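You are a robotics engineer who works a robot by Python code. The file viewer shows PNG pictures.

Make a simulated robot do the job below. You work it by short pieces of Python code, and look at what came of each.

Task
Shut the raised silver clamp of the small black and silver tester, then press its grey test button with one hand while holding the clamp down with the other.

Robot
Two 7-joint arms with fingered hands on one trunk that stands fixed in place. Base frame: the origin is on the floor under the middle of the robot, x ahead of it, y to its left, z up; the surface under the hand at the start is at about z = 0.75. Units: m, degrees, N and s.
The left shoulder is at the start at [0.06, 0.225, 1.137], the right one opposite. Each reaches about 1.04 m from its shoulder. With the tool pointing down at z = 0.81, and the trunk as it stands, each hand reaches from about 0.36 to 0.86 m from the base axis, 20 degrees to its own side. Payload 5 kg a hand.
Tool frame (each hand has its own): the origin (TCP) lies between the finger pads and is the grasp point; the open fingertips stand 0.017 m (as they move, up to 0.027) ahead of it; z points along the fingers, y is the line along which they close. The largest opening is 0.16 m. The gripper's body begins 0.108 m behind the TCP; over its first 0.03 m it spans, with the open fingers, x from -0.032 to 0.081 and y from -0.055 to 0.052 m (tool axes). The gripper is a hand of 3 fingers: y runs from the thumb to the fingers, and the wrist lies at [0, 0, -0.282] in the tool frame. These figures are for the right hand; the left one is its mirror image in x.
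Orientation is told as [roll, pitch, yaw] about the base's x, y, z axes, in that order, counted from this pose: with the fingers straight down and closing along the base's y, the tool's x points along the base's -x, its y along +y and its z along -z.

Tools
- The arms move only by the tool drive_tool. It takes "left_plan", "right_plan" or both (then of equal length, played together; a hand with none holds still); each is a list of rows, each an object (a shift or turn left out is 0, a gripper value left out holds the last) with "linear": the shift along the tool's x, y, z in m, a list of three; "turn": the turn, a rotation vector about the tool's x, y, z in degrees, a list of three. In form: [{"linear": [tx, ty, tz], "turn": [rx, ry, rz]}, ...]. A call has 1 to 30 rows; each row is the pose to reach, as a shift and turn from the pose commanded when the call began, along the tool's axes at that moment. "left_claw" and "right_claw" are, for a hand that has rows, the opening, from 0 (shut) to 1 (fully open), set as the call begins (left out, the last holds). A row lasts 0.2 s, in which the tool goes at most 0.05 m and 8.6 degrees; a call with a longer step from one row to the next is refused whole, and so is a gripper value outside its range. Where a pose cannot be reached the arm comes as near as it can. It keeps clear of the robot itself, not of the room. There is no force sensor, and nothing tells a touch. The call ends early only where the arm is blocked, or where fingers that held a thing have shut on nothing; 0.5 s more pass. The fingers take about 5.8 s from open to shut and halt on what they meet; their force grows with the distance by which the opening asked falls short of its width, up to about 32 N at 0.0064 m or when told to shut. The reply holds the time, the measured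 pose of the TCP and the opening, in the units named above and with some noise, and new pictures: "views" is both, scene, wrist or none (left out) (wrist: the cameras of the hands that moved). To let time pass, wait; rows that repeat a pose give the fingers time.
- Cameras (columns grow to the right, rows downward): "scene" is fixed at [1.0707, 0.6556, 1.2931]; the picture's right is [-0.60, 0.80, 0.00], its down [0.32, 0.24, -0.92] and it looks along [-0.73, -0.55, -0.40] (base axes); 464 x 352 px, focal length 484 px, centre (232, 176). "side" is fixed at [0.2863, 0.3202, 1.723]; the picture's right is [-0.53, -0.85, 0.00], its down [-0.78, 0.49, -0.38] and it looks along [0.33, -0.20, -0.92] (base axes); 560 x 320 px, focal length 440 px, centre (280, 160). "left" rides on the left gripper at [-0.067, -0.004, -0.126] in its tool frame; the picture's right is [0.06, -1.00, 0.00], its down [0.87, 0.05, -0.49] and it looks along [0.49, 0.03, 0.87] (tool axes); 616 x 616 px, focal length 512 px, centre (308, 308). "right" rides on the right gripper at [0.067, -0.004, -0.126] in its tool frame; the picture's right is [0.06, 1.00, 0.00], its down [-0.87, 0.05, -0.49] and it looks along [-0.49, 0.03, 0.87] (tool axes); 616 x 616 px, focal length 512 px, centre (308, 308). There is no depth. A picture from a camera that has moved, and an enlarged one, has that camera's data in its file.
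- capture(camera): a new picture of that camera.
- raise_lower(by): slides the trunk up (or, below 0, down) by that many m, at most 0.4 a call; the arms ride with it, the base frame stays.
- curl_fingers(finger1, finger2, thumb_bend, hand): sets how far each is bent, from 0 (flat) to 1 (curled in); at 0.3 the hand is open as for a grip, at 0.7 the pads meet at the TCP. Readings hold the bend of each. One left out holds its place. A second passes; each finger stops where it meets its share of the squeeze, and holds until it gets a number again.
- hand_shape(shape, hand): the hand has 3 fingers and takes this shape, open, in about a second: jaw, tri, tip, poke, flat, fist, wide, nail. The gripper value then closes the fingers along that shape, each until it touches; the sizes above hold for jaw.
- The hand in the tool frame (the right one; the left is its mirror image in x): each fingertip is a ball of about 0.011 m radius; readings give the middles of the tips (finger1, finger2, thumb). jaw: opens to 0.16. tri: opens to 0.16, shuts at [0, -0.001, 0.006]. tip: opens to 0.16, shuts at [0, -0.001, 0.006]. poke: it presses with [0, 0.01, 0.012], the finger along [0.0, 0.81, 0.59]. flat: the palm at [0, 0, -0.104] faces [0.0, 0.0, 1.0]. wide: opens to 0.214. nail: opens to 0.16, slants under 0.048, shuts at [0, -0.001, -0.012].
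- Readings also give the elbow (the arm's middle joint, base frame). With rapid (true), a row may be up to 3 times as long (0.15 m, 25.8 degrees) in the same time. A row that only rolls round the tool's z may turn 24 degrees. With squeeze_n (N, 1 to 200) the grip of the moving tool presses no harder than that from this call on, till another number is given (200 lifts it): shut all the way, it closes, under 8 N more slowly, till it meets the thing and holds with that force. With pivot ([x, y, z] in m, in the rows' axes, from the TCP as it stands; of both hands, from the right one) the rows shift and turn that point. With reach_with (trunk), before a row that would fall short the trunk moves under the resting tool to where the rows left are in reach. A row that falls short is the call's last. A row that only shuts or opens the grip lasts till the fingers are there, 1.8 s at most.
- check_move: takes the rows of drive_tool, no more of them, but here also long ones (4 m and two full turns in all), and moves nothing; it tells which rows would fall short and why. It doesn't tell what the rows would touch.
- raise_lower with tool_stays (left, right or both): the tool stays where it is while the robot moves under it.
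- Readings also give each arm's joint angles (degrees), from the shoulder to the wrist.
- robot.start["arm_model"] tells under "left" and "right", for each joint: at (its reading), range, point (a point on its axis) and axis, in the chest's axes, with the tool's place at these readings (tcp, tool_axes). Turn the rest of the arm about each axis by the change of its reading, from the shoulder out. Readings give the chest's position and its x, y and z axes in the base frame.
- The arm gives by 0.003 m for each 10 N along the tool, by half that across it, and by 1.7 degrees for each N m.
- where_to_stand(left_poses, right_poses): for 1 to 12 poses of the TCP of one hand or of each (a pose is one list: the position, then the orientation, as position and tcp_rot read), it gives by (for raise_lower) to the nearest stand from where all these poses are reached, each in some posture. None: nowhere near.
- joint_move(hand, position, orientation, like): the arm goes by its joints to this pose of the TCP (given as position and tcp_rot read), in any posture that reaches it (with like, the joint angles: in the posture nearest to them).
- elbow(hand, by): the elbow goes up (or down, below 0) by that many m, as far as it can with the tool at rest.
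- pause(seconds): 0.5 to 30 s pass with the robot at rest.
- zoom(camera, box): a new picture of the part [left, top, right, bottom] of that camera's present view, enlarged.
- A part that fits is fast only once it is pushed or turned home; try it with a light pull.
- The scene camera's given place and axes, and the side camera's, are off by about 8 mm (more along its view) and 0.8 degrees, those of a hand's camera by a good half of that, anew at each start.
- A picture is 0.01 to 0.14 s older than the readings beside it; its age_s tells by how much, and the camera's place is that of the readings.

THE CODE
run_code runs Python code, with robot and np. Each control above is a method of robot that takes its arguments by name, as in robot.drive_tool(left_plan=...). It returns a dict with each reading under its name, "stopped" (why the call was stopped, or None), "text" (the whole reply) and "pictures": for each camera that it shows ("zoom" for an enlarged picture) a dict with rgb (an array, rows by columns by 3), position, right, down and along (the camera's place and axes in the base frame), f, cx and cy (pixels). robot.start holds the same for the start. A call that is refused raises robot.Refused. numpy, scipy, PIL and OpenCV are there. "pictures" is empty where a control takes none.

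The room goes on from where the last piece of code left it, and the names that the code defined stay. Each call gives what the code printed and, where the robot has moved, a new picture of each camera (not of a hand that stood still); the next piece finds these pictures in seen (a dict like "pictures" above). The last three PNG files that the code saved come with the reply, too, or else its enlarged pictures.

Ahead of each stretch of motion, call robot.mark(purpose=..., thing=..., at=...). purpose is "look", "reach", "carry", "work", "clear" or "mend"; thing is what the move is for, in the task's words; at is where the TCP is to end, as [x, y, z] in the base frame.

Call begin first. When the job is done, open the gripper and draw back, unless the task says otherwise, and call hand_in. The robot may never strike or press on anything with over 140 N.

Request:
begin()

```text
The code runs in /workdir/runs/start0.
clock: 0.0
left_position: [0.4285, 0.4131, 1.1862]
left_tcp_rot: [0.0, 0.0, 0.1]
left_width: 0.1599
left_shape: jaw
left_bend: [0.3, 0.3, 0.3]
left_fingertips: [[-0.0153, 0.0907, 0.0062], [0.0151, 0.0907, 0.0067], [-0.0008, -0.0922, 0.0039]]
left_joint angles: [18.8, -2.9, 8.7, 103.4, -47.0, 91.4, 56.9]
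left_elbow: [0.079, 0.3643, 1.5142]
right_position: [0.5272, -0.0632, 1.1665]
right_tcp_rot: [0.0, 0.0, -0.1]
right_width: 0.1599
right_shape: jaw
right_bend: [0.3, 0.3, 0.3]
right_fingertips: [[0.0146, 0.0901, 0.0069], [-0.0143, 0.0902, 0.0075], [0.0001, -0.0925, 0.0057]]
right_joint angles: [-25.3, 23.9, 4.9, 91.3, -46.7, 90.8, -80.2]
right_elbow: [0.237, -0.2635, 1.4993]
trunk travel left (down, up): [-0.525, 0.065]
chest position: [0.0007, 0.0001, 1.1377]
chest axes: [[1.0, 0.0, -0.0001], [0.0, 1.0, -0.0001], [0.0001, 0.0001, 1.0]]
at 0 s; pictures: scene, right, left, side
```

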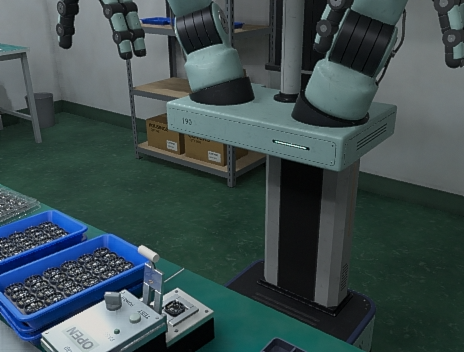

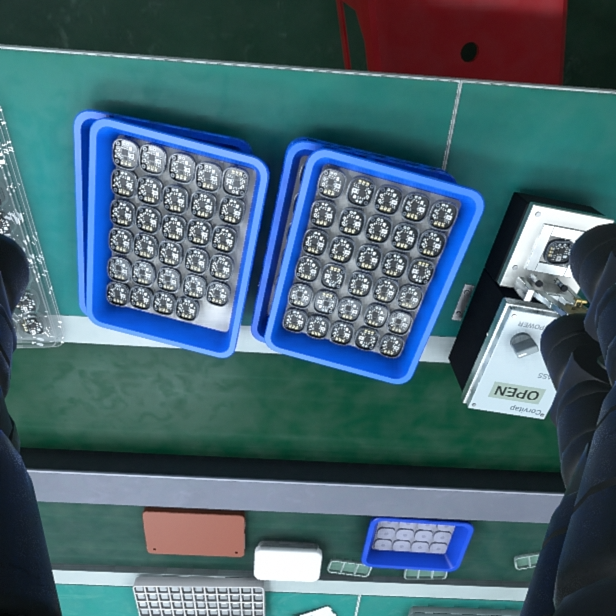

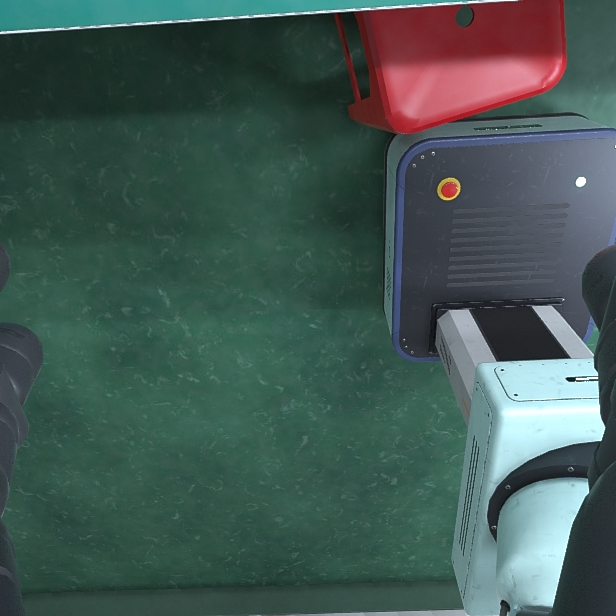

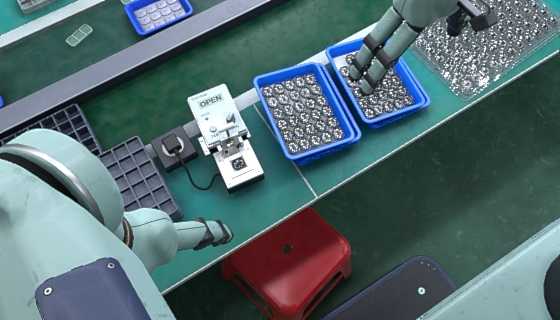

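```python
print(robot.start.keys())
z1=robot.zoom(camera="scene", box=[100,230,230,352])
z2=robot.zoom(camera="side", box=[170,80,290,200])
z3=robot.zoom(camera="right", box=[430,180,616,430])
for z in (z1,z2,z3):
    p=z['pictures']['zoom']; print({k:v for k,v in p.items() if k!='rgb'}, p['rgb'].shape)
print(robot.start['arm_model'])
```

```text
dict_keys(['stopped', 'text', 'clock', 'left_position', 'left_tcp_rot', 'left_width', 'left_shape', 'left_bend', 'left_fingertips', 'left_joint angles', 'left_elbow', 'right_position', 'right_tcp_rot', 'right_width', 'right_shape', 'right_bend', 'right_fingertips', 'right_joint angles', 'right_elbow', 'trunk travel left (down, up)', 'chest position', 'chest axes', 'pictures', 'arm_model'])
{'position': array([1.0707, 0.6556, 1.2931]), 'right': array([-0.5993,  0.8006,  0.    ]), 'down': array([ 0.3216,  0.2407, -0.9158]), 'along': array([-0.7331, -0.5488, -0.4017]), 'f': 1395.2, 'cx': 425.3, 'cy': -155.8, 'age_s': 0.044} (352, 464, 3)
{'position': array([0.2863, 0.3202, 1.723 ]), 'right': array([-0.5284, -0.849 ,  0.    ]), 'down': array([-0.7836,  0.4877, -0.3849]), 'along': array([ 0.3268, -0.2034, -0.9229]), 'f': 1172.3, 'cx': 413.3, 'cy': 213.3, 'age_s': 0.022} (320, 560, 3)
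{'position': array([ 0.4607, -0.0668,  1.2928]), 'right': array([-0.0617,  0.9981,  0.0011]), 'down': array([0.8682, 0.0531, 0.4934]), 'along': array([ 0.4923,  0.0314, -0.8699]), 'f': 1262.5, 'cx': -142.9, 'cy': 315.4, 'age_s': 0.03} (616, 616, 3)
{'left': {'at': [18.8, -2.9, 8.67, 103.42, -46.99, 91.38, 56.9], 'range': [[-129.0, 129.0], [-84.0, 118.0], [-147.0, 147.0], [2.0, 147.0], [-164.0, 164.0], [-164.0, 164.0], [-172.0, 172.0]], 'point': [[0.0599, 0.1662, -0.1603], [0.0599, 0.2247, 0.0001], [0.0542, 0.2641, 0.1138], [0.0789, 0.3632, 0.3787], [0.1954, 0.3886, 0.3881], [0.4279, 0.4129, 0.3323], [0.4279, 0.4129, 0.2623]], 'axis': [[-0.0001, 0.3428, 0.9394], [-0.3223, 0.8893, -0.3245], [0.0479, -0.3271, -0.9438], [-0.1761, 0.9273, -0.3303], [-0.9675, -0.1011, 0.2319], [-0.4729, 0.7254, 0.5002], [-0.0001, -0.0001, 1.0]], 'slides': [False, False, False, False, False, False, False], 'tcp': [0.4279, 0.413, 0.0506], 'tool_axes': [[-1.0, 0.0001, -0.0001], [0.0001, 1.0, 0.0001], [0.0001, 0.0001, -1.0]]}, 'right': {'at': [-25.33, 23.9, 4.86, 91.28, -46.68, 90.75, -80.16], 'range': [[-129.0, 129.0], [-84.0, 118.0], [-147.0, 147.0], [2.0, 147.0], [-164.0, 164.0], [-164.0, 164.0], [-172.0, 172.0]], 'point': [[0.0599, -0.1663, -0.1604], [0.0599, -0.2249, 0.0001], [0.1041, -0.2431, 0.1107], [0.2376, -0.263, 0.3604], [0.3406, -0.2028, 0.3688], [0.5277, -0.0636, 0.3112], [0.5277, -0.0635, 0.2412]], 'axis': [[0.0001, 0.343, -0.9394], [-0.4278, 0.849, 0.31], [0.3662, -0.1507, 0.9183], [-0.4963, 0.8031, 0.3297], [0.7788, 0.5797, -0.2398], [-0.1471, 0.8538, -0.4993], [-0.0001, 0.001, -1.0]], 'slides': [False, False, False, False, False, False, False], 'tcp': [0.5277, -0.0633, 0.0294], 'tool_axes': [[-1.0, 0.0011, 0.0001], [0.0011, 1.0, 0.001], [-0.0001, 0.001, -1.0]]}}
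at 0 s; pictures: 002_zoom.png, 003_zoom.png, 004_zoom.png
```

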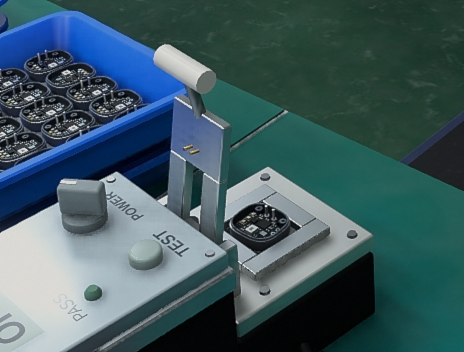

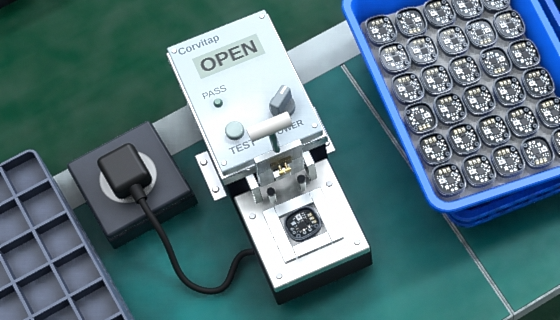

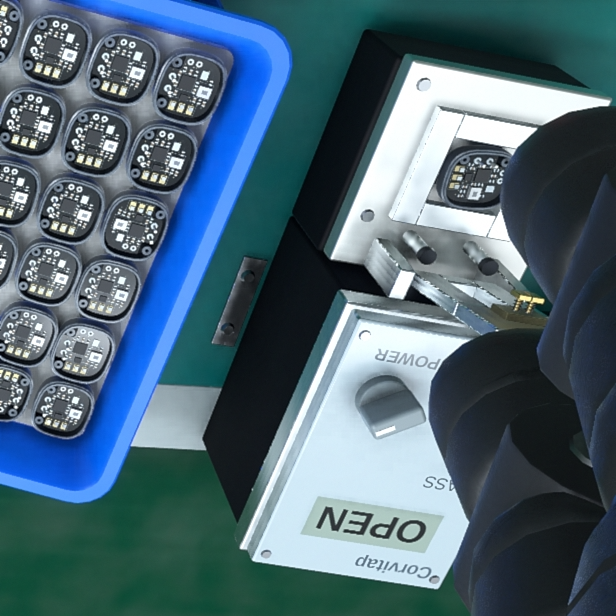

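```python
from PIL import Image
import numpy as np
Z={}
def zm(name,cam,box):
    p=robot.zoom(camera=cam, box=box)['pictures']['zoom']; Z[name]=p
    print(name,p['f'],p['cx'],p['cy'],p['rgb'].shape)
    return p
def save(p,fn,s=2):
    im=Image.fromarray(np.asarray(p['rgb']).astype(np.uint8)); im=im.resize((im.width*s,im.height*s),Image.LANCZOS); im.save(fn)
save(zm('sc1','scene',[125,238,202,297]),'a.png')
save(zm('sc2','scene',[122,282,222,352]),'b.png')
save(zm('sd1','side',[183,115,283,172]),'c.png')
```

```text
sc1 2884.9 640.7 -369.9 (352, 464, 3)
sc2 2243.7 510.4 -464.6 (352, 464, 3)
sd1 2461.7 543.2 252.4 (320, 560, 3)
at 0 s; pictures: a.png, b.png, c.png
```

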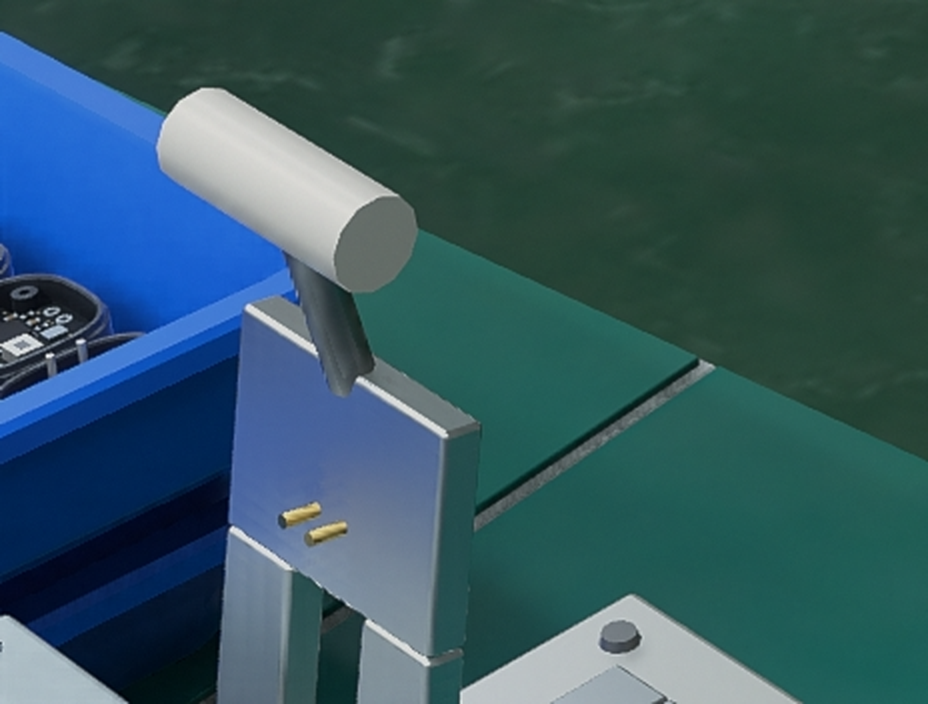

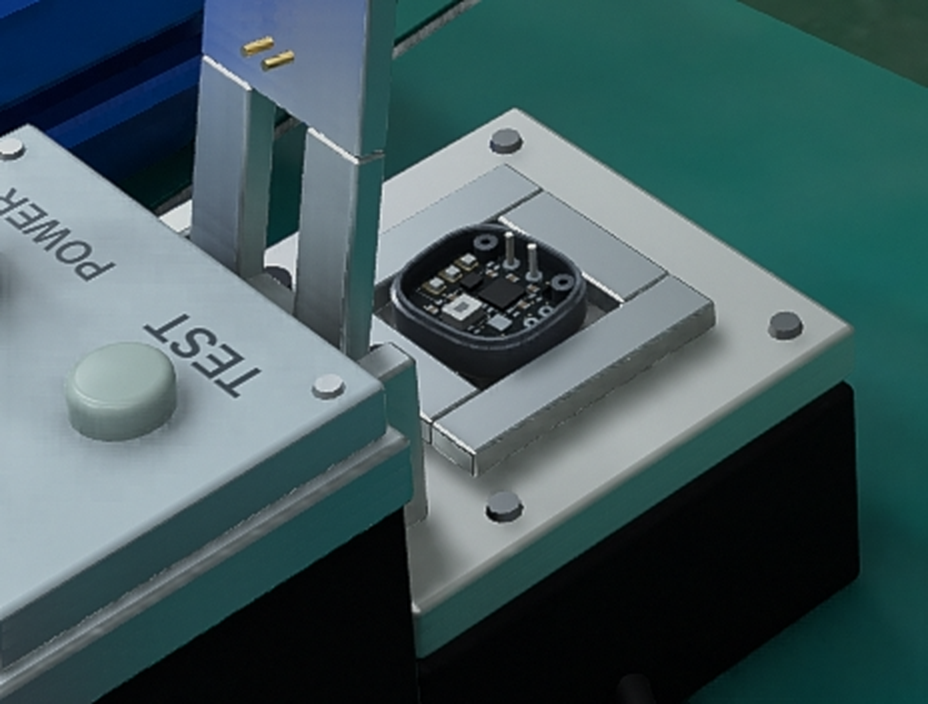

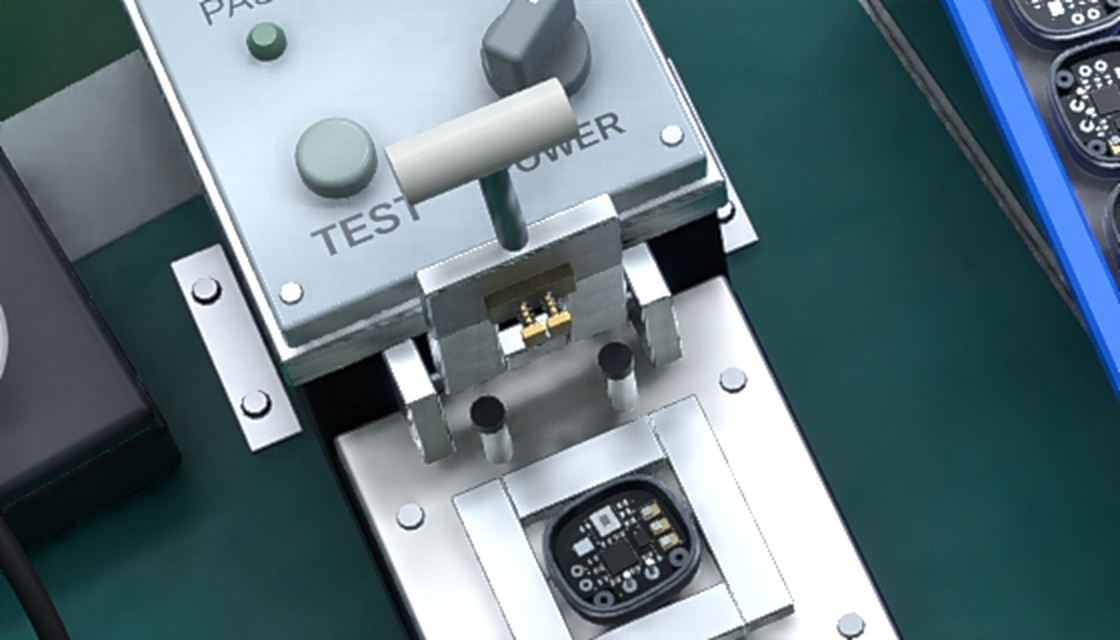

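```python
save(zm('sd2','side',[185,145,285,202]),'a.png')
save(zm('r1','right',[490,230,600,340]),'b.png')
save(zm('sd3','side',[165,80,265,137]),'c.png')
zm('r0','right',[430,180,616,430])
def ray(name,u,v,s=2):
    p=Z[name] if isinstance(name,str) else name
    u=(u+0.5)/s-0.5; v=(v+0.5)/s-0.5
    d=p['along']+p['right']*(u-p['cx'])/p['f']+p['down']*(v-p['cy'])/p['f']
    return np.array(p['position']),d/np.linalg.norm(d)
def tri(*rs):
    A=np.zeros((3,3));b=np.zeros(3)
    for o,d in rs:
        M=np.eye(3)-np.outer(d,d);A+=M;b+=M@o
    x=np.linalg.solve(A,b)
    return x,[round(float(np.linalg.norm(np.cross(x-o,d))),4) for o,d in rs]
np.set_printoptions(precision=4,suppress=True)
print('button',tri(ray('sc2',121,375),ray('sd1',335,153)))
print('screw TEST',tri(ray('sc2',328,383),ray('sd1',291,292)))
print('screw POWER',tri(ray('sc2',10,147),ray('sd1',672,134),ray('r0',365,336,1)))
print('handle L end',tri(ray('sc1',376,243),ray('sd1',398,176)))
print('nest screw L far',tri(ray('sc2',504,504),ray('sd1',411,515)))
```

```text
sd2 2461.7 532.0 84.4 (320, 560, 3)
r1 2869.2 -1019.2 436.8 (616, 616, 3)
sd3 2461.7 644.0 448.4 (320, 560, 3)
r0 1262.5 -142.9 315.4 (616, 616, 3)
button (array([0.7302, 0.2227, 0.8525]), [0.0098, 0.0098])
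screw TEST (array([0.7101, 0.2445, 0.8486]), [0.0102, 0.0102])
screw POWER (array([0.7033, 0.1611, 0.8481]), [0.0135, 0.0067, 0.0071])
handle L end (array([0.6839, 0.2235, 0.9228]), [0.0095, 0.0095])
nest screw L far (array([0.6762, 0.2442, 0.8018]), [0.0113, 0.0113])
at 0 s; pictures: a.png, b.png, c.png
```

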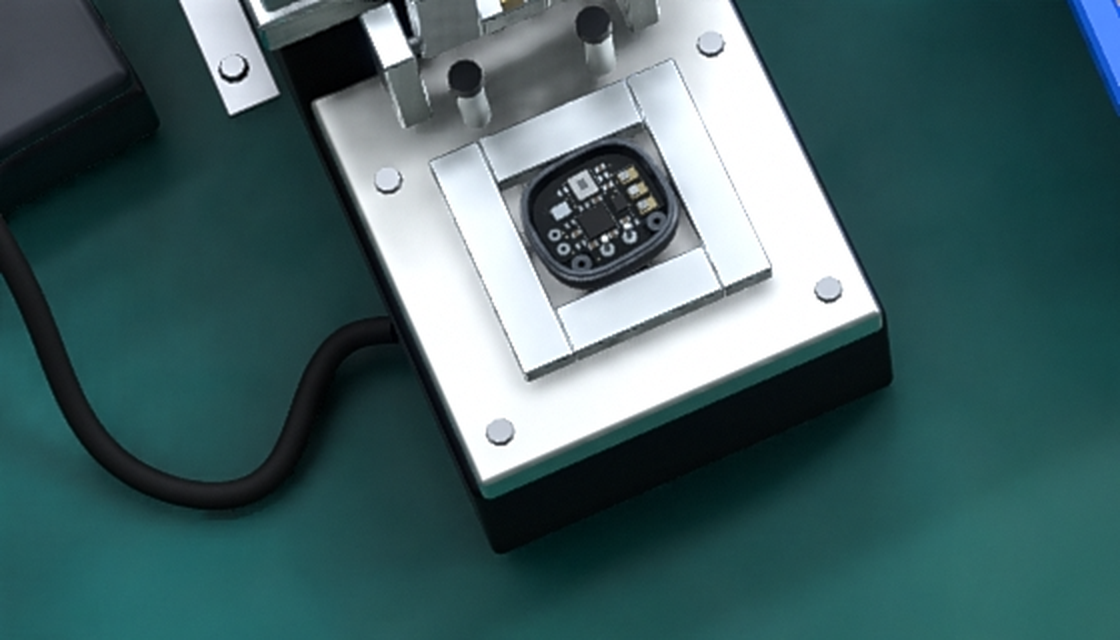

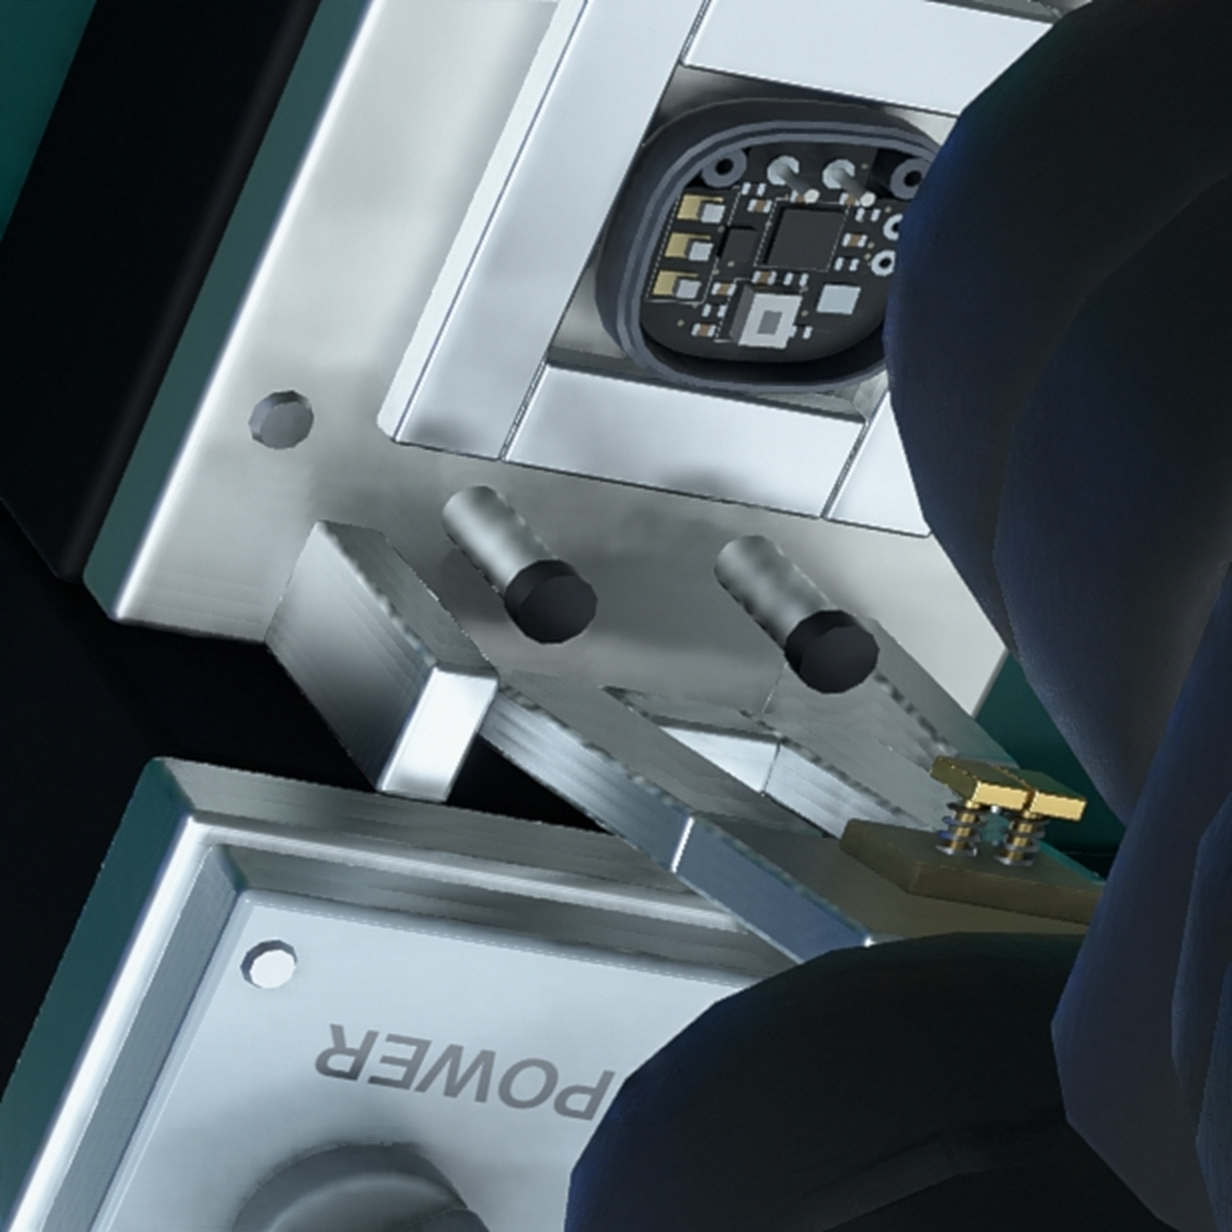

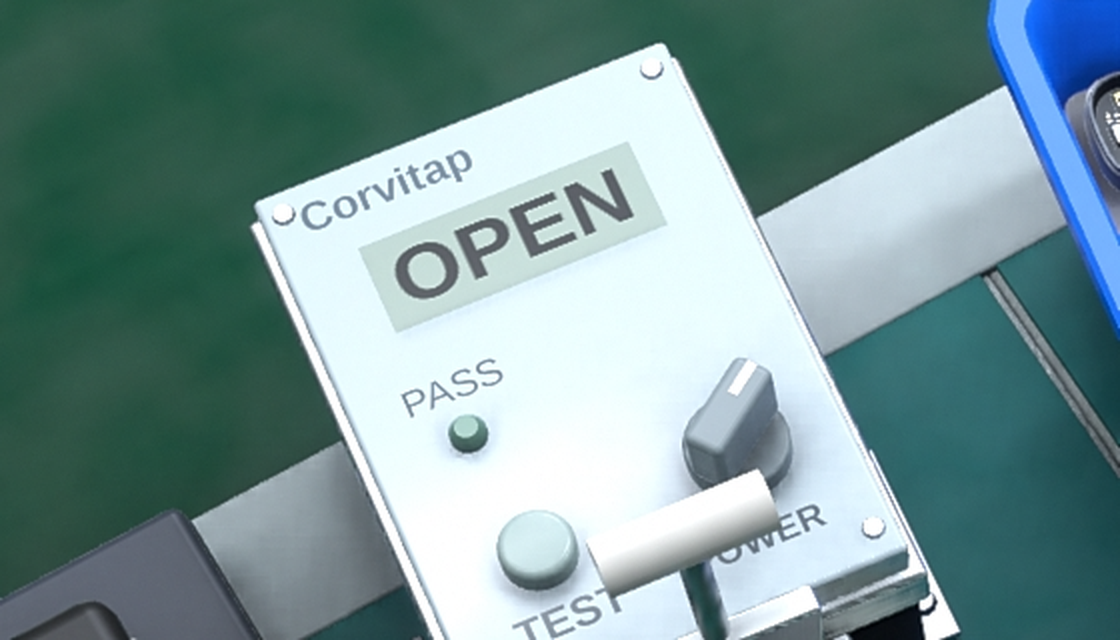

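```python
from scipy.spatial.transform import Rotation as Rot
R0=np.diag([-1.,1,-1])
def Rof(rpy): return Rot.from_euler('xyz',rpy,degrees=True).as_matrix()@R0
def rpyof(R): return Rot.from_matrix(R@R0.T).as_euler('xyz',degrees=True)
def proj(p,X,s=1):
    p=Z[p] if isinstance(p,str) else p
    d=np.array(X)-p['position']; z=d@p['along']
    return (np.array([p['cx']+p['f']*(d@p['right'])/z,p['cy']+p['f']*(d@p['down'])/z])+0.5)*s-0.5
S=robot.start
tips={}
for h in('left','right'):
    R=Rof(S[h+'_tcp_rot']);P=np.array(S[h+'_position'])
    for i,t in enumerate(S[h+'_fingertips']):
        X=P+R@np.array(t);tips[h,i]=X
        print(h,i,X,proj(S['pictures']['scene'],X),proj(S['pictures']['side'],X))
save(zm('sc3','scene',[50,0,160,83]),'a.png')
save(zm('sd4','side',[330,50,430,107]),'b.png')
save(zm('sd5','side',[160,205,260,262]),'c.png')
for k,X in tips.items(): print(k,proj('sc3',X,2),proj('sd4',X,2),proj('sd5',X,2))
```

```text
left 0 [0.4436 0.5038 1.18  ] [440.9875  65.3639] [ 76.0397 309.5433]
left 1 [0.4132 0.5038 1.1795] [447.673   62.0549] [ 86.2253 333.1921]
left 2 [0.4295 0.3209 1.1823] [312.5685  47.6599] [218.5767 237.5642]
right 0 [0.5128 0.0269 1.1596] [130.8447  51.1606] [366.9825  90.3029]
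right 1 [0.5417 0.027  1.159 ] [117.5254  53.891 ] [355.5295  76.5192]
right 2 [ 0.5269 -0.1557  1.1608] [57.5137 41.7628] [455.3133  30.6641]
sc3 2039.7 767.7 742.4 (352, 464, 3)
sd4 2461.7 -280.0 616.4 (320, 560, 3)
sd5 2461.7 672.0 -251.6 (320, 560, 3)
('left', 0) [3298.8105  552.0311] [-2843.7999  2908.1445] [-939.7999 1172.1445]
('left', 1) [3355.2058  524.1179] [-2729.7241  3173.004 ] [-825.7241 1437.004 ]
('left', 2) [2215.5339  402.6892] [-1247.4246  2101.9976] [656.5754 365.9976]
('right', 0) [682.6057 432.2196] [414.6806 452.7112] [ 2318.6806 -1283.2888]
('right', 1) [570.2517 455.2515] [286.4094 298.3381] [ 2190.4094 -1437.6619]
('right', 2) [ 64.0238 352.9447] [1403.9615 -215.2271] [ 3307.9615 -1951.2271]
at 0 s; pictures: a.png, b.png, c.png
```

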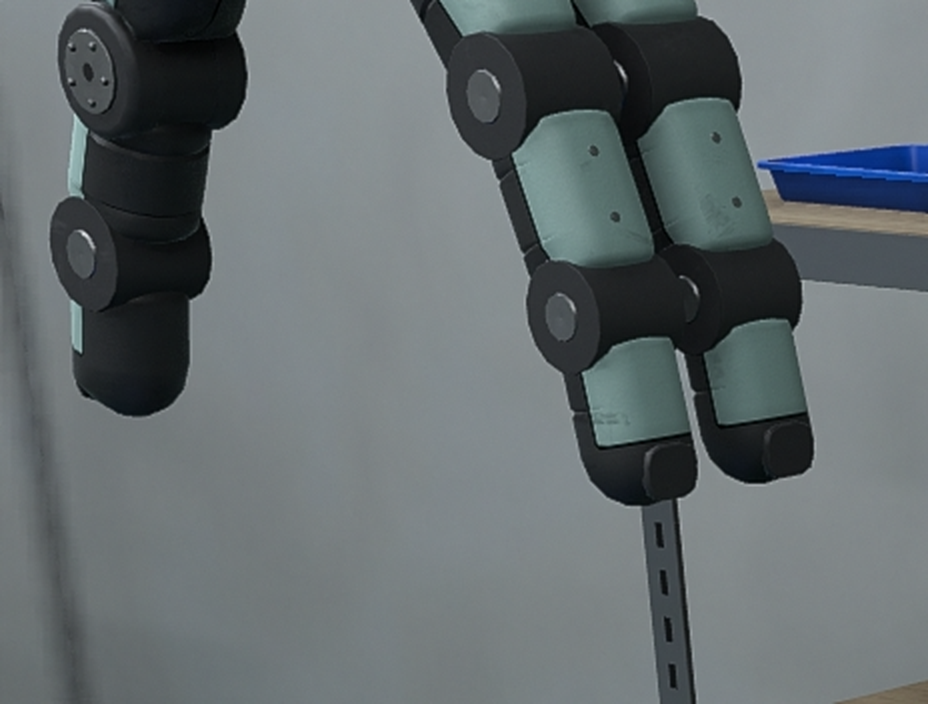

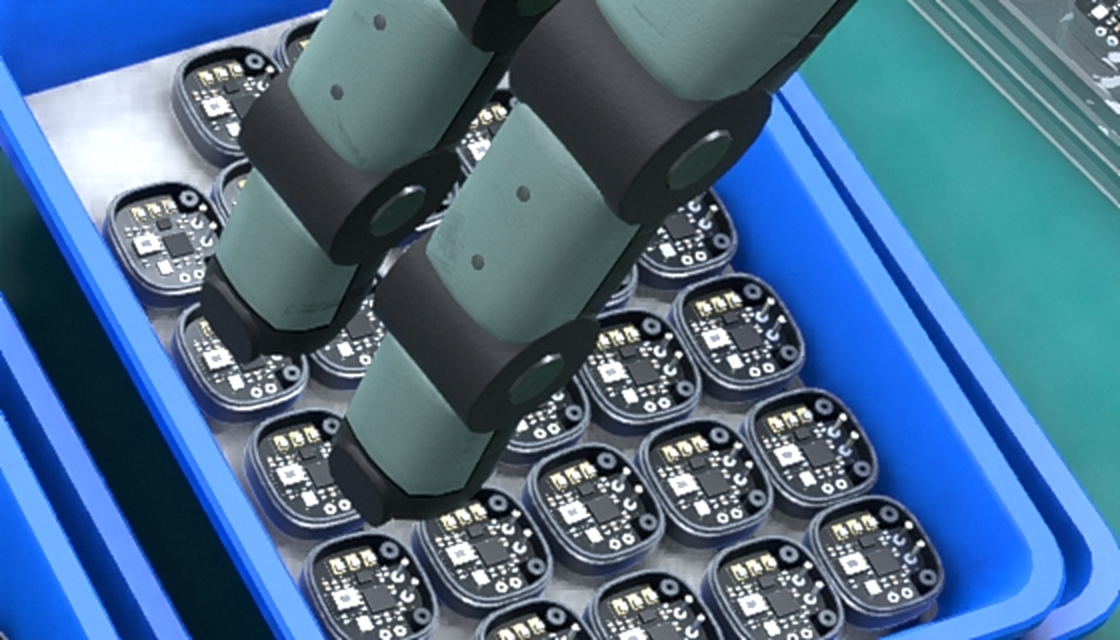

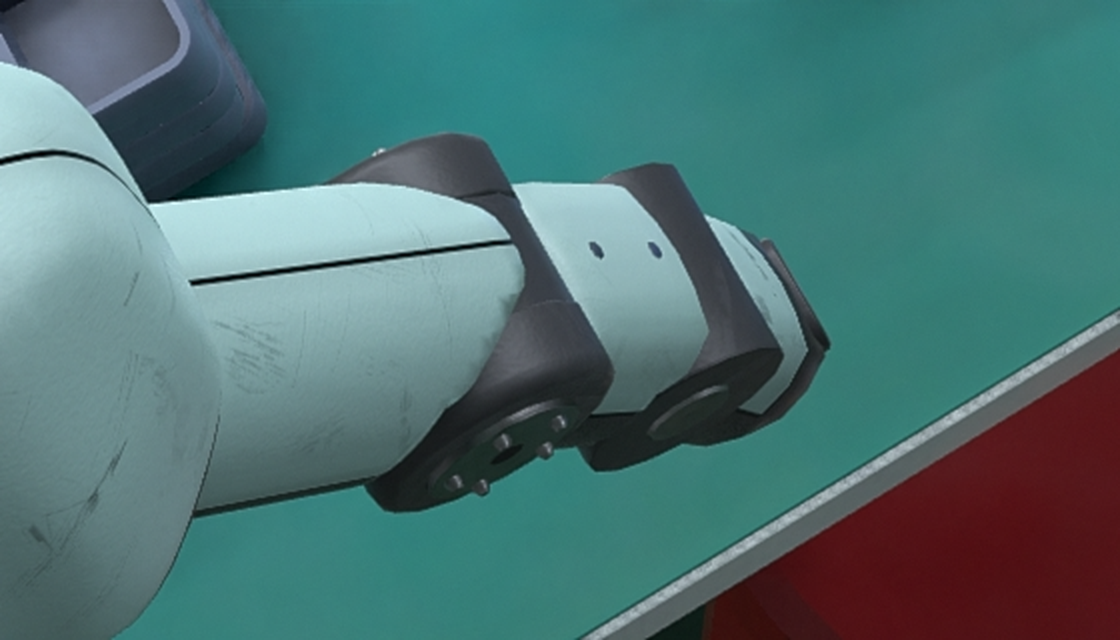

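```python
save(zm('sc4','scene',[300,10,464,110]),'a.png')
for k,X in tips.items(): print(k,proj('sc4',X,2))
save(zm('sc5','scene',[35,270,145,352]),'b.png')
save(zm('r2','right',[440,185,600,345]),'c.png')
```

```text
sc4 1368.1 -192.4 498.0 (352, 464, 3)
('left', 0) [798.1473 370.523 ]
('left', 1) [835.9737 351.8006]
('left', 2) [ 71.5549 270.3541]
('right', 0) [-956.6351  290.1612]
('right', 1) [-1031.995    305.6095]
('right', 2) [-1371.5402   236.9886]
sc5 2039.7 831.0 -390.4 (352, 464, 3)
r2 1972.6 -508.2 473.6 (616, 616, 3)
at 0 s; pictures: a.png, b.png, c.png
```

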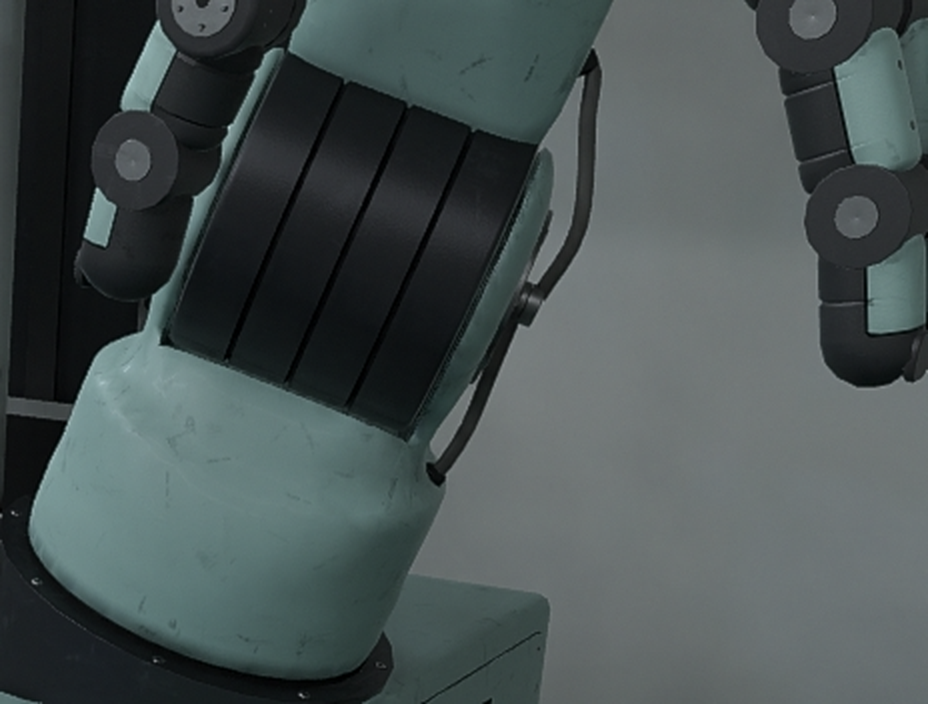

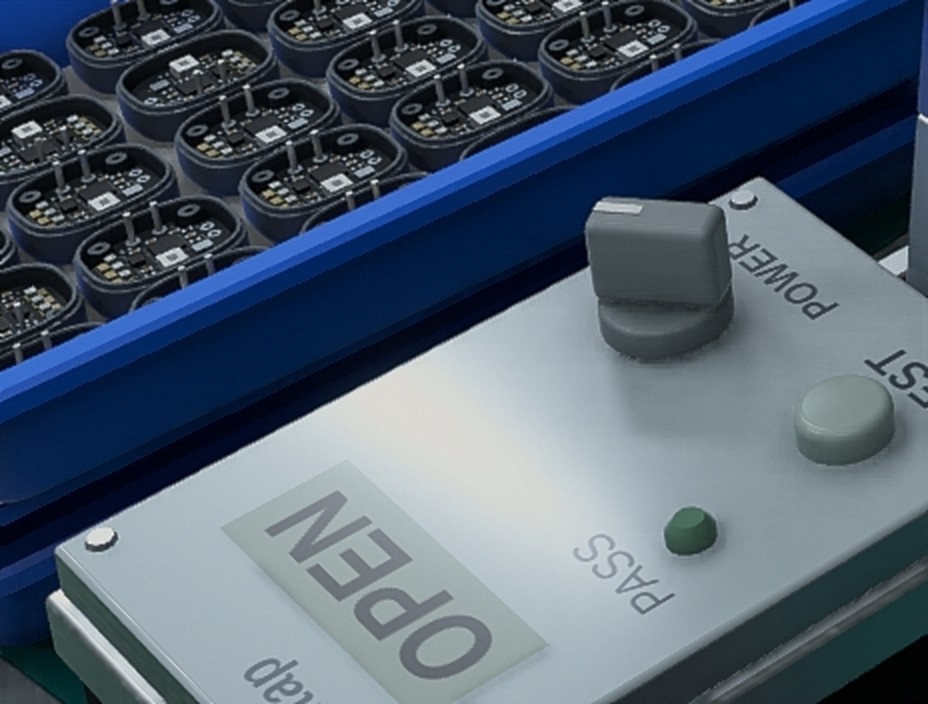

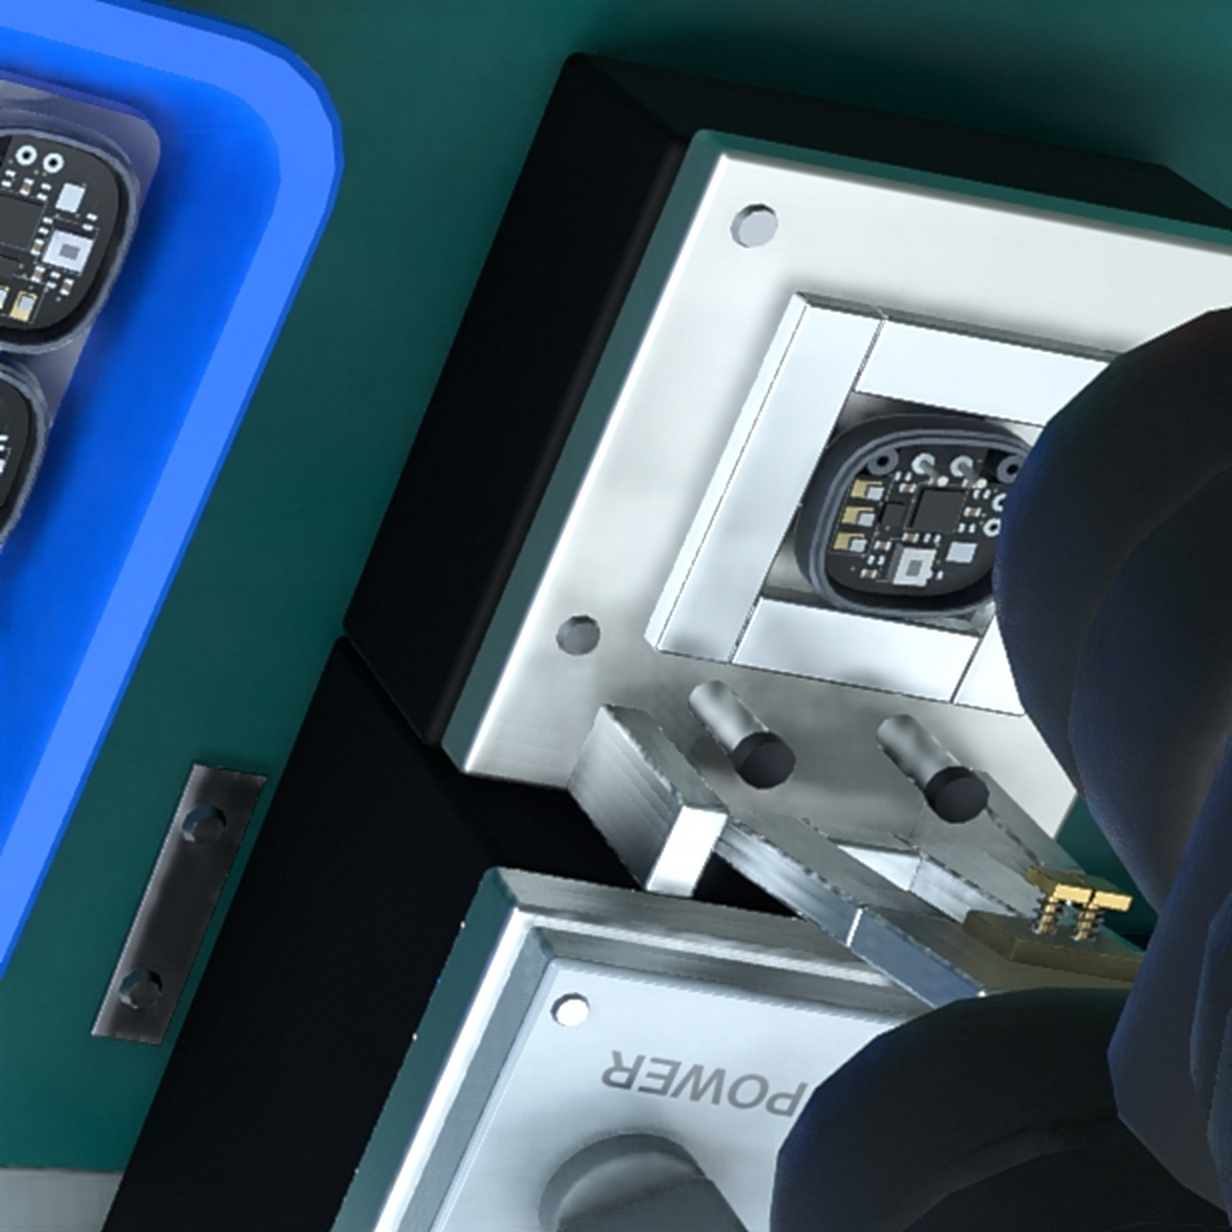

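```python
from scipy.optimize import least_squares
def camof(n): return 'scene' if n.startswith('sc') else 'side' if n.startswith('sd') else 'right' if n.startswith('r') else 'left'
obs={
'button':[('sc2',121,373,2),('sd1',335,153,2),('sc5',844,403,2)],
'sT':[('sc2',328,383,2),('sd1',291,292,2)],
'sP':[('sc2',10,146,2),('sd1',672,134,2),('r1',272,968,2),('sc5',742,197,2)],
'sFR':[('sc5',101,536,2),('sd3',652,68,2),('r0',266,554,1)],
'sFL':[('sd3',283,213,2),('r0',434,579,1)],
'nLF':[('sc2',504,503,2),('sd2',387,179,2)],
'nLN':[('sc2',785,322,2),('sd2',500,430,2)],
'nRN':[('sc2',505,138,2),('sd2',828,288,2),('r2',757,228,2)],
'nRF':[('sd2',710,43,2),('r1',285,422,2)],
'fRN':[('sc2',505,164,2),('sd2',770,268,2),('r2',806,305,2)],
'fLN':[('sc2',714,300,2),('sd2',527,374,2)],
'fLF':[('sc2',473,455,2),('sd2',430,162,2)],
'fRF':[('sd2',674,59,2),('r1',396,440,2)],
'postL':[('sd2',464,75,2),('r1',837,657,2)],
'postR':[('sd2',593,22,2),('r1',556,606,2)],
'hL':[('sc1',376,243,2),('sd1',398,176,2)],
'hR':[('sc1',197,133,2),('sd1',566,107,2)],
'plTL':[('sc1',445,437,2),('sd1',417,273,2)],
'plTR':[('sc1',246,306,2),('sd1',607,194,2)],
'plTLf':[('sc1',481,423,2),('sd1',426,293,2)],
'knobmark':[('sc5',618,208,2),('sd3',742,377,2),('r0',386,432,1)],
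'brRn':[('r1',432,669,2),('sd1',668,294,2)],
'brRf':[('r1',381,790,2),('sd1',646,243,2)],
'brLn':[('sc2',413,357,2),('sd1',407,403,2)],
}
known=[(tips['right',2],('sc3',134,362,2)),(tips['right',1],('sc3',638,452,2)),(tips['right',0],('sc3',755,430,2)),
(tips['right',0],('sd4',408,455,2)),(tips['right',1],('sd4',277,295,2)),(tips['left',2],('sd5',715,335,2)),
(tips['left',2],('sc4',128,255,2)),(tips['left',0],('sc4',868,340,2))]
cams=['scene','side','right','left']
def corr(p,c):
    B=np.array([p['right'],p['down'],p['along']]).T
    B2=B@Rot.from_rotvec(c[3:]).as_matrix()
    return dict(position=p['position']+B@c[:3],right=B2[:,0],down=B2[:,1],along=B2[:,2],f=p['f'],cx=p['cx'],cy=p['cy'])
level=[['sT','sP','sFR','sFL'],['nLF','nLN','nRN','nRF'],['fRN','fLN','fLF','fRF'],['hL','hR'],['plTL','plTR'],['postL','postR']]
def BA(verbose=True):
    names=list(obs)
    x0=np.concatenate([np.zeros(24)]+[tri(*[ray(*o) for o in obs[n]])[0] for n in names])
    def res(x):
        C={c:x[6*i:6*i+6] for i,c in enumerate(cams)};P={n:x[24+3*i:27+3*i] for i,n in enumerate(names)}
        r=[]
        for c in cams:
            k=1 if c in('scene','side') else .55
            r+=list(C[c][:3]/(k*np.array([.006,.006,.01])))+list(C[c][3:]/(k*np.radians(.6)))
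        def e(X,o,sig):
            p=corr(Z[o[0]],C[camof(o[0])]); d=(X-p['position'])@p['along']
            return list((proj(p,X,o[3])-o[1:3])/o[3]/p['f']*d/sig)
        for n in names:
            for o in obs[n]: r+=e(P[n],o,.0004)
        for X,o in known: r+=e(X,o,.0015)
        for L in level:
            m=np.mean([P[n][2] for n in L]); r+=[(P[n][2]-m)/.0003 for n in L]
        return np.array(r)
    s=least_squares(res,x0,loss='soft_l1',x_scale=0.001)
    cov=np.linalg.inv(s.jac.T@s.jac);sd=np.sqrt(np.diag(cov))
    C={c:s.x[6*i:6*i+6] for i,c in enumerate(cams)};P={n:s.x[24+3*i:27+3*i] for i,n in enumerate(names)}
    if verbose:
        for c in cams: print(c,C[c][:3],np.degrees(C[c][3:]))
        for i,n in enumerate(names): print(n,P[n],sd[24+3*i:27+3*i])
        print(np.round(s.fun,1))
    return C,P
C,P=BA()
```

```text
scene [-0.0084  0.0036  0.003 ] [ 0.1385 -0.5838  0.5523]
side [-0.0024 -0.0017 -0.0162] [-0.3556 -0.0754  0.3735]
right [-0.0006 -0.0021 -0.0074] [-0.055   0.1377 -0.0347]
left [-0.  0.  0.] [-0. -0.  0.]
button [0.7377 0.2205 0.8528] [0.0019 0.0015 0.0016]
sT [0.7176 0.2424 0.8482] [0.0019 0.0015 0.0016]
sP [0.7073 0.1606 0.8481] [0.0017 0.0016 0.0016]
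sFR [0.8248 0.1455 0.8482] [0.0019 0.0019 0.0017]
sFL [0.8353 0.2274 0.8481] [0.0022 0.0018 0.0017]
nLF [0.6832 0.2417 0.801 ] [0.002  0.0015 0.0017]
nLN [0.6234 0.2493 0.8009] [0.002  0.0014 0.0017]
nRN [0.6143 0.1775 0.8008] [0.0018 0.0015 0.0017]
nRF [0.674  0.17   0.8009] [0.0019 0.0016 0.0017]
fRN [0.6231 0.1856 0.8042] [0.0018 0.0015 0.0017]
fLN [0.6295 0.239  0.8044] [0.0019 0.0014 0.0017]
fLF [0.6805 0.2328 0.8043] [0.002  0.0015 0.0017]
fRF [0.6735 0.179  0.8044] [0.0019 0.0016 0.0017]
postL [0.6865 0.2191 0.8202] [0.0019 0.0015 0.0018]
postR [0.6827 0.1911 0.8202] [0.0019 0.0015 0.0018]
hL [0.6918 0.2214 0.9218] [0.0017 0.0013 0.0014]
hR [0.6877 0.1878 0.9218] [0.0016 0.0013 0.0014]
plTL [0.6864 0.2246 0.8933] [0.0017 0.0013 0.0014]
plTR [0.6814 0.1859 0.8934] [0.0016 0.0014 0.0014]
plTLf [0.6817 0.2254 0.893 ] [0.0017 0.0013 0.0015]
knobmark [0.7397 0.1701 0.8699] [0.0017 0.0016 0.0016]
brRn [0.6851 0.1763 0.8299] [0.0018 0.0015 0.0019]
brRf [0.6971 0.1744 0.831 ] [0.0018 0.0016 0.0019]
brLn [0.6918 0.233  0.8312] [0.0019 0.0015 0.0017]
[-1.4  0.6  0.3  0.2 -1.   0.9 -0.4 -0.3 -1.6 -0.6 -0.1  0.6 -0.2 -0.6
 -1.3 -0.2  0.4 -0.1 -0.   0.   0.  -0.  -0.   0.   0.2  0.1  0.2 -0.4
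  0.2  0.1  0.1  0.1  0.1 -0.1 -0.2  0.  -0.1  0.  -0.1  0.   0.3 -0.1
  0.1  0.3  0.2 -0.1  0.1 -0.1  0.4  0.1  0.3  0.5  0.1  0.3  0.2 -0.
  0.  -0.1 -0.  -0.   0.4 -0.2 -0.1 -0.1 -0.2  0.1  0.  -0.   0.   0.
 -0.4 -0.1  0.2 -0.2  0.7 -0.1 -0.2  0.2  0.   0.3  0.1 -0.2 -0.1 -0.2
 -0.7  0.2 -0.7 -0.4  0.2  0.3  0.   0.4  0.   0.2 -0.1  0.2 -0.5 -0.3
 -0.2  0.4  0.3  0.2  0.2 -0.3 -0.  -0.2 -0.1 -0.  -0.1  0.1  0.1  0.1
 -0.9 -0.2 -0.3  0.8 -0.1 -0.2 -0.4 -0.1 -0.1 -0.4 -0.   0.1  0.   0.1
  0.1 -0.5 -0.2 -0.4 -0.  -0.  -0.   0.  -0.  -0.1  0.8  0.3  0.   0.1
  0.3 -0.8  0.8  0.1 -0.4 -0.5 -0.  -0.2  0.3  0.4  0.1 -0.   0.2 -0.2
  0.2 -0.1 -0.1 -0.  -0.3  0.2 -0.2  0.3 -0.1  0.1 -0.1  0.1 -0.   0. ]
at 0 s; pictures: none, as the robot has not moved
```

```python
def frame():
    global O,U,V,T,yawT
    d=(P['sFR']-P['sP'])+(P['sFL']-P['sT'])+(P['nLF']-P['nLN'])+(P['nRF']-P['nRN']); yawT=np.degrees(np.arctan2(d[1],d[0]))
    T=Rot.from_euler('z',yawT,degrees=True).as_matrix();U,V=T[:,0],T[:,1]
    O=np.mean([P[n] for n in('nLF','nLN','nRN','nRF')],0);O[2]=0
frame()
def toT(X): return T.T@(np.array(X)-O)
def frT(x): return O+T@np.array(x)
print(yawT,O)
for n in P: print(n,toT(P[n]))
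def cray(n,u,v,s=2): return ray(corr(Z[n],C[camof(n)]),u,v,s)
def onplane(r,ax,val):
    o,d=toT(r[0]),T.T@r[1]; return o+d*(val-o[ax])/d[ax]
print('pin',onplane(cray('sd1',436,381),1,0.0215))
print('leg top back L',onplane(cray('sc1',430,657),1,0.0195),'front',onplane(cray('sc1',464,650),1,0.0195))
print('leg low back L',onplane(cray('sc2',345,345),1,0.0195),'front',onplane(cray('sc2',370,340),1,0.0195))
print('handle rim',[onplane(cray('sc1',*q),1,toT(P['hL'])[1]) for q in [(390,195),(417,225),(360,292),(334,262)]])
print('stem base',onplane(cray('sc1',350,380),1,0),'stem top',onplane(cray('sc1',318,275),1,0))
print('pogo back',onplane(cray('sc1',345,526),1,0.003))
print('pins',onplane(cray('sc2',532,246),1,0.003))
for nm,q in dict(a=(262,77),b=(322,62),c=(360,135),d=(295,165)).items():
    print('tray',onplane(ray(corr(S['pictures']['side'],C['side']),*q,1),2,0.82))
print(robot.start['text'])
```

```text
-7.2524158929931914 [0.6487 0.2096 0.    ]
button [0.0869 0.0221 0.8528]
sT [0.0642 0.0412 0.8482]
sP [ 0.0643 -0.0412  0.8481]
sFR [ 0.1828 -0.0413  0.8482]
sFL [0.1828 0.0412 0.8481]
nLF [0.0301 0.0362 0.801 ]
nLN [-0.0302  0.0361  0.8009]
nRN [-0.0301 -0.0362  0.8008]
nRF [ 0.0301 -0.0361  0.8009]
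fRN [-0.0224 -0.027   0.8042]
fLN [-0.0228  0.0267  0.8044]
fLF [0.0286 0.027  0.8043]
fRF [ 0.0285 -0.0272  0.8044]
postL [0.0362 0.0142 0.8202]
postR [ 0.036  -0.0141  0.8202]
hL [0.0412 0.0171 0.9218]
hR [ 0.0414 -0.0167  0.9218]
plTL [0.0355 0.0196 0.8933]
plTR [ 0.0354 -0.0195  0.8934]
plTLf [0.0307 0.0198 0.893 ]
knobmark [ 0.0953 -0.0277  0.8699]
brRn [ 0.0403 -0.0285  0.8299]
brRf [ 0.0525 -0.0288  0.831 ]
brLn [0.0398 0.0286 0.8312]
pin [0.042  0.0215 0.8309]
leg top back L [0.0402 0.0195 0.8643] front [0.0353 0.0195 0.8626]
leg low back L [0.0458 0.0195 0.8319] front [0.0411 0.0195 0.8301]
handle rim [array([0.0385, 0.0171, 0.9268]), array([0.0351, 0.0171, 0.9212]), array([0.0438, 0.0171, 0.9162]), array([0.047 , 0.0171, 0.9218])]
stem base [0.0346 0.     0.8915] stem top [0.0378 0.     0.9078]
pogo back [0.0393 0.003  0.8744]
pins [-0.0042  0.003   0.8133]
tray [ 0.1838 -0.1405  0.82  ]
tray [ 0.1604 -0.2933  0.82  ]
tray [-0.0556 -0.2815  0.82  ]
tray [-0.0592 -0.1131  0.82  ]
clock: 0.0
left_position: [0.4285, 0.4131, 1.1862]
left_tcp_rot: [0.0, 0.0, 0.1]
left_width: 0.1599
left_shape: jaw
left_bend: [0.3, 0.3, 0.3]
left_fingertips: [[-0.0153, 0.0907, 0.0062], [0.0151, 0.0907, 0.0067], [-0.0008, -0.0922, 0.0039]]
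left_joint angles: [18.8, -2.9, 8.7, 103.4, -47.0, 91.4, 56.9]
left_elbow: [0.079, 0.3643, 1.5142]
right_position: [0.5272, -0.0632, 1.1665]
right_tcp_rot: [0.0, 0.0, -0.1]
right_width: 0.1599
right_shape: jaw
right_bend: [0.3, 0.3, 0.3]
right_fingertips: [[0.0146, 0.0901, 0.0069], [-0.0143, 0.0902, 0.0075], [0.0001, -0.0925, 0.0057]]
right_joint angles: [-25.3, 23.9, 4.9, 91.3, -46.7, 90.8, -80.2]
right_elbow: [0.237, -0.2635, 1.4993]
trunk travel left (down, up): [-0.525, 0.065]
chest position: [0.0007, 0.0001, 1.1377]
chest axes: [[1.0, 0.0, -0.0001], [0.0, 1.0, -0.0001], [0.0001, 0.0001, 1.0]]
at 0 s; pictures: none, as the robot has not moved
```

```python
robot.mark(purpose="reach",thing="raised silver clamp of the tester",at=[0.715,0.20,0.925])
r=robot.hand_shape(shape="poke",hand="right");print(r['text'])
save(zm('sc6','scene',[20,0,180,100]),'a.png')
save(zm('sd6','side',[330,0,520,110]),'b.png')
```

```text
clock: 1.6
left_position: [0.4285, 0.4131, 1.1862]
left_tcp_rot: [0.0, 0.0, 0.1]
left_width: 0.1599
left_shape: jaw
left_bend: [0.3, 0.3, 0.3]
left_fingertips: [[-0.0153, 0.0907, 0.0062], [0.0151, 0.0907, 0.0067], [-0.0008, -0.0922, 0.0039]]
left_joint angles: [18.8, -2.9, 8.7, 103.4, -47.0, 91.4, 56.9]
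left_elbow: [0.079, 0.3643, 1.5142]
right_position: [0.5271, -0.0632, 1.1665]
right_tcp_rot: [0.1, 0.0, -0.1]
right_width: 0.0
right_shape: poke
right_bend: [0.71, 0.71, 1.0]
right_fingertips: [[0.0152, 0.0233, -0.0195], [-0.0146, 0.024, -0.0198], [0.0005, 0.0278, -0.0179]]
right_joint angles: [-25.3, 23.9, 4.9, 91.3, -46.7, 90.8, -80.2]
right_elbow: [0.237, -0.2635, 1.4993]
trunk travel left (down, up): [-0.525, 0.065]
chest position: [0.0007, 0.0001, 1.1377]
chest axes: [[1.0, 0.0, -0.0001], [0.0, 1.0, -0.0001], [0.0001, 0.0001, 1.0]]
sc6 1402.3 614.8 510.4 (352, 464, 3)
sd6 1278.8 -141.8 465.5 (320, 560, 3)
at 2 s; pictures: scene, right, side, a.png, b.png
```

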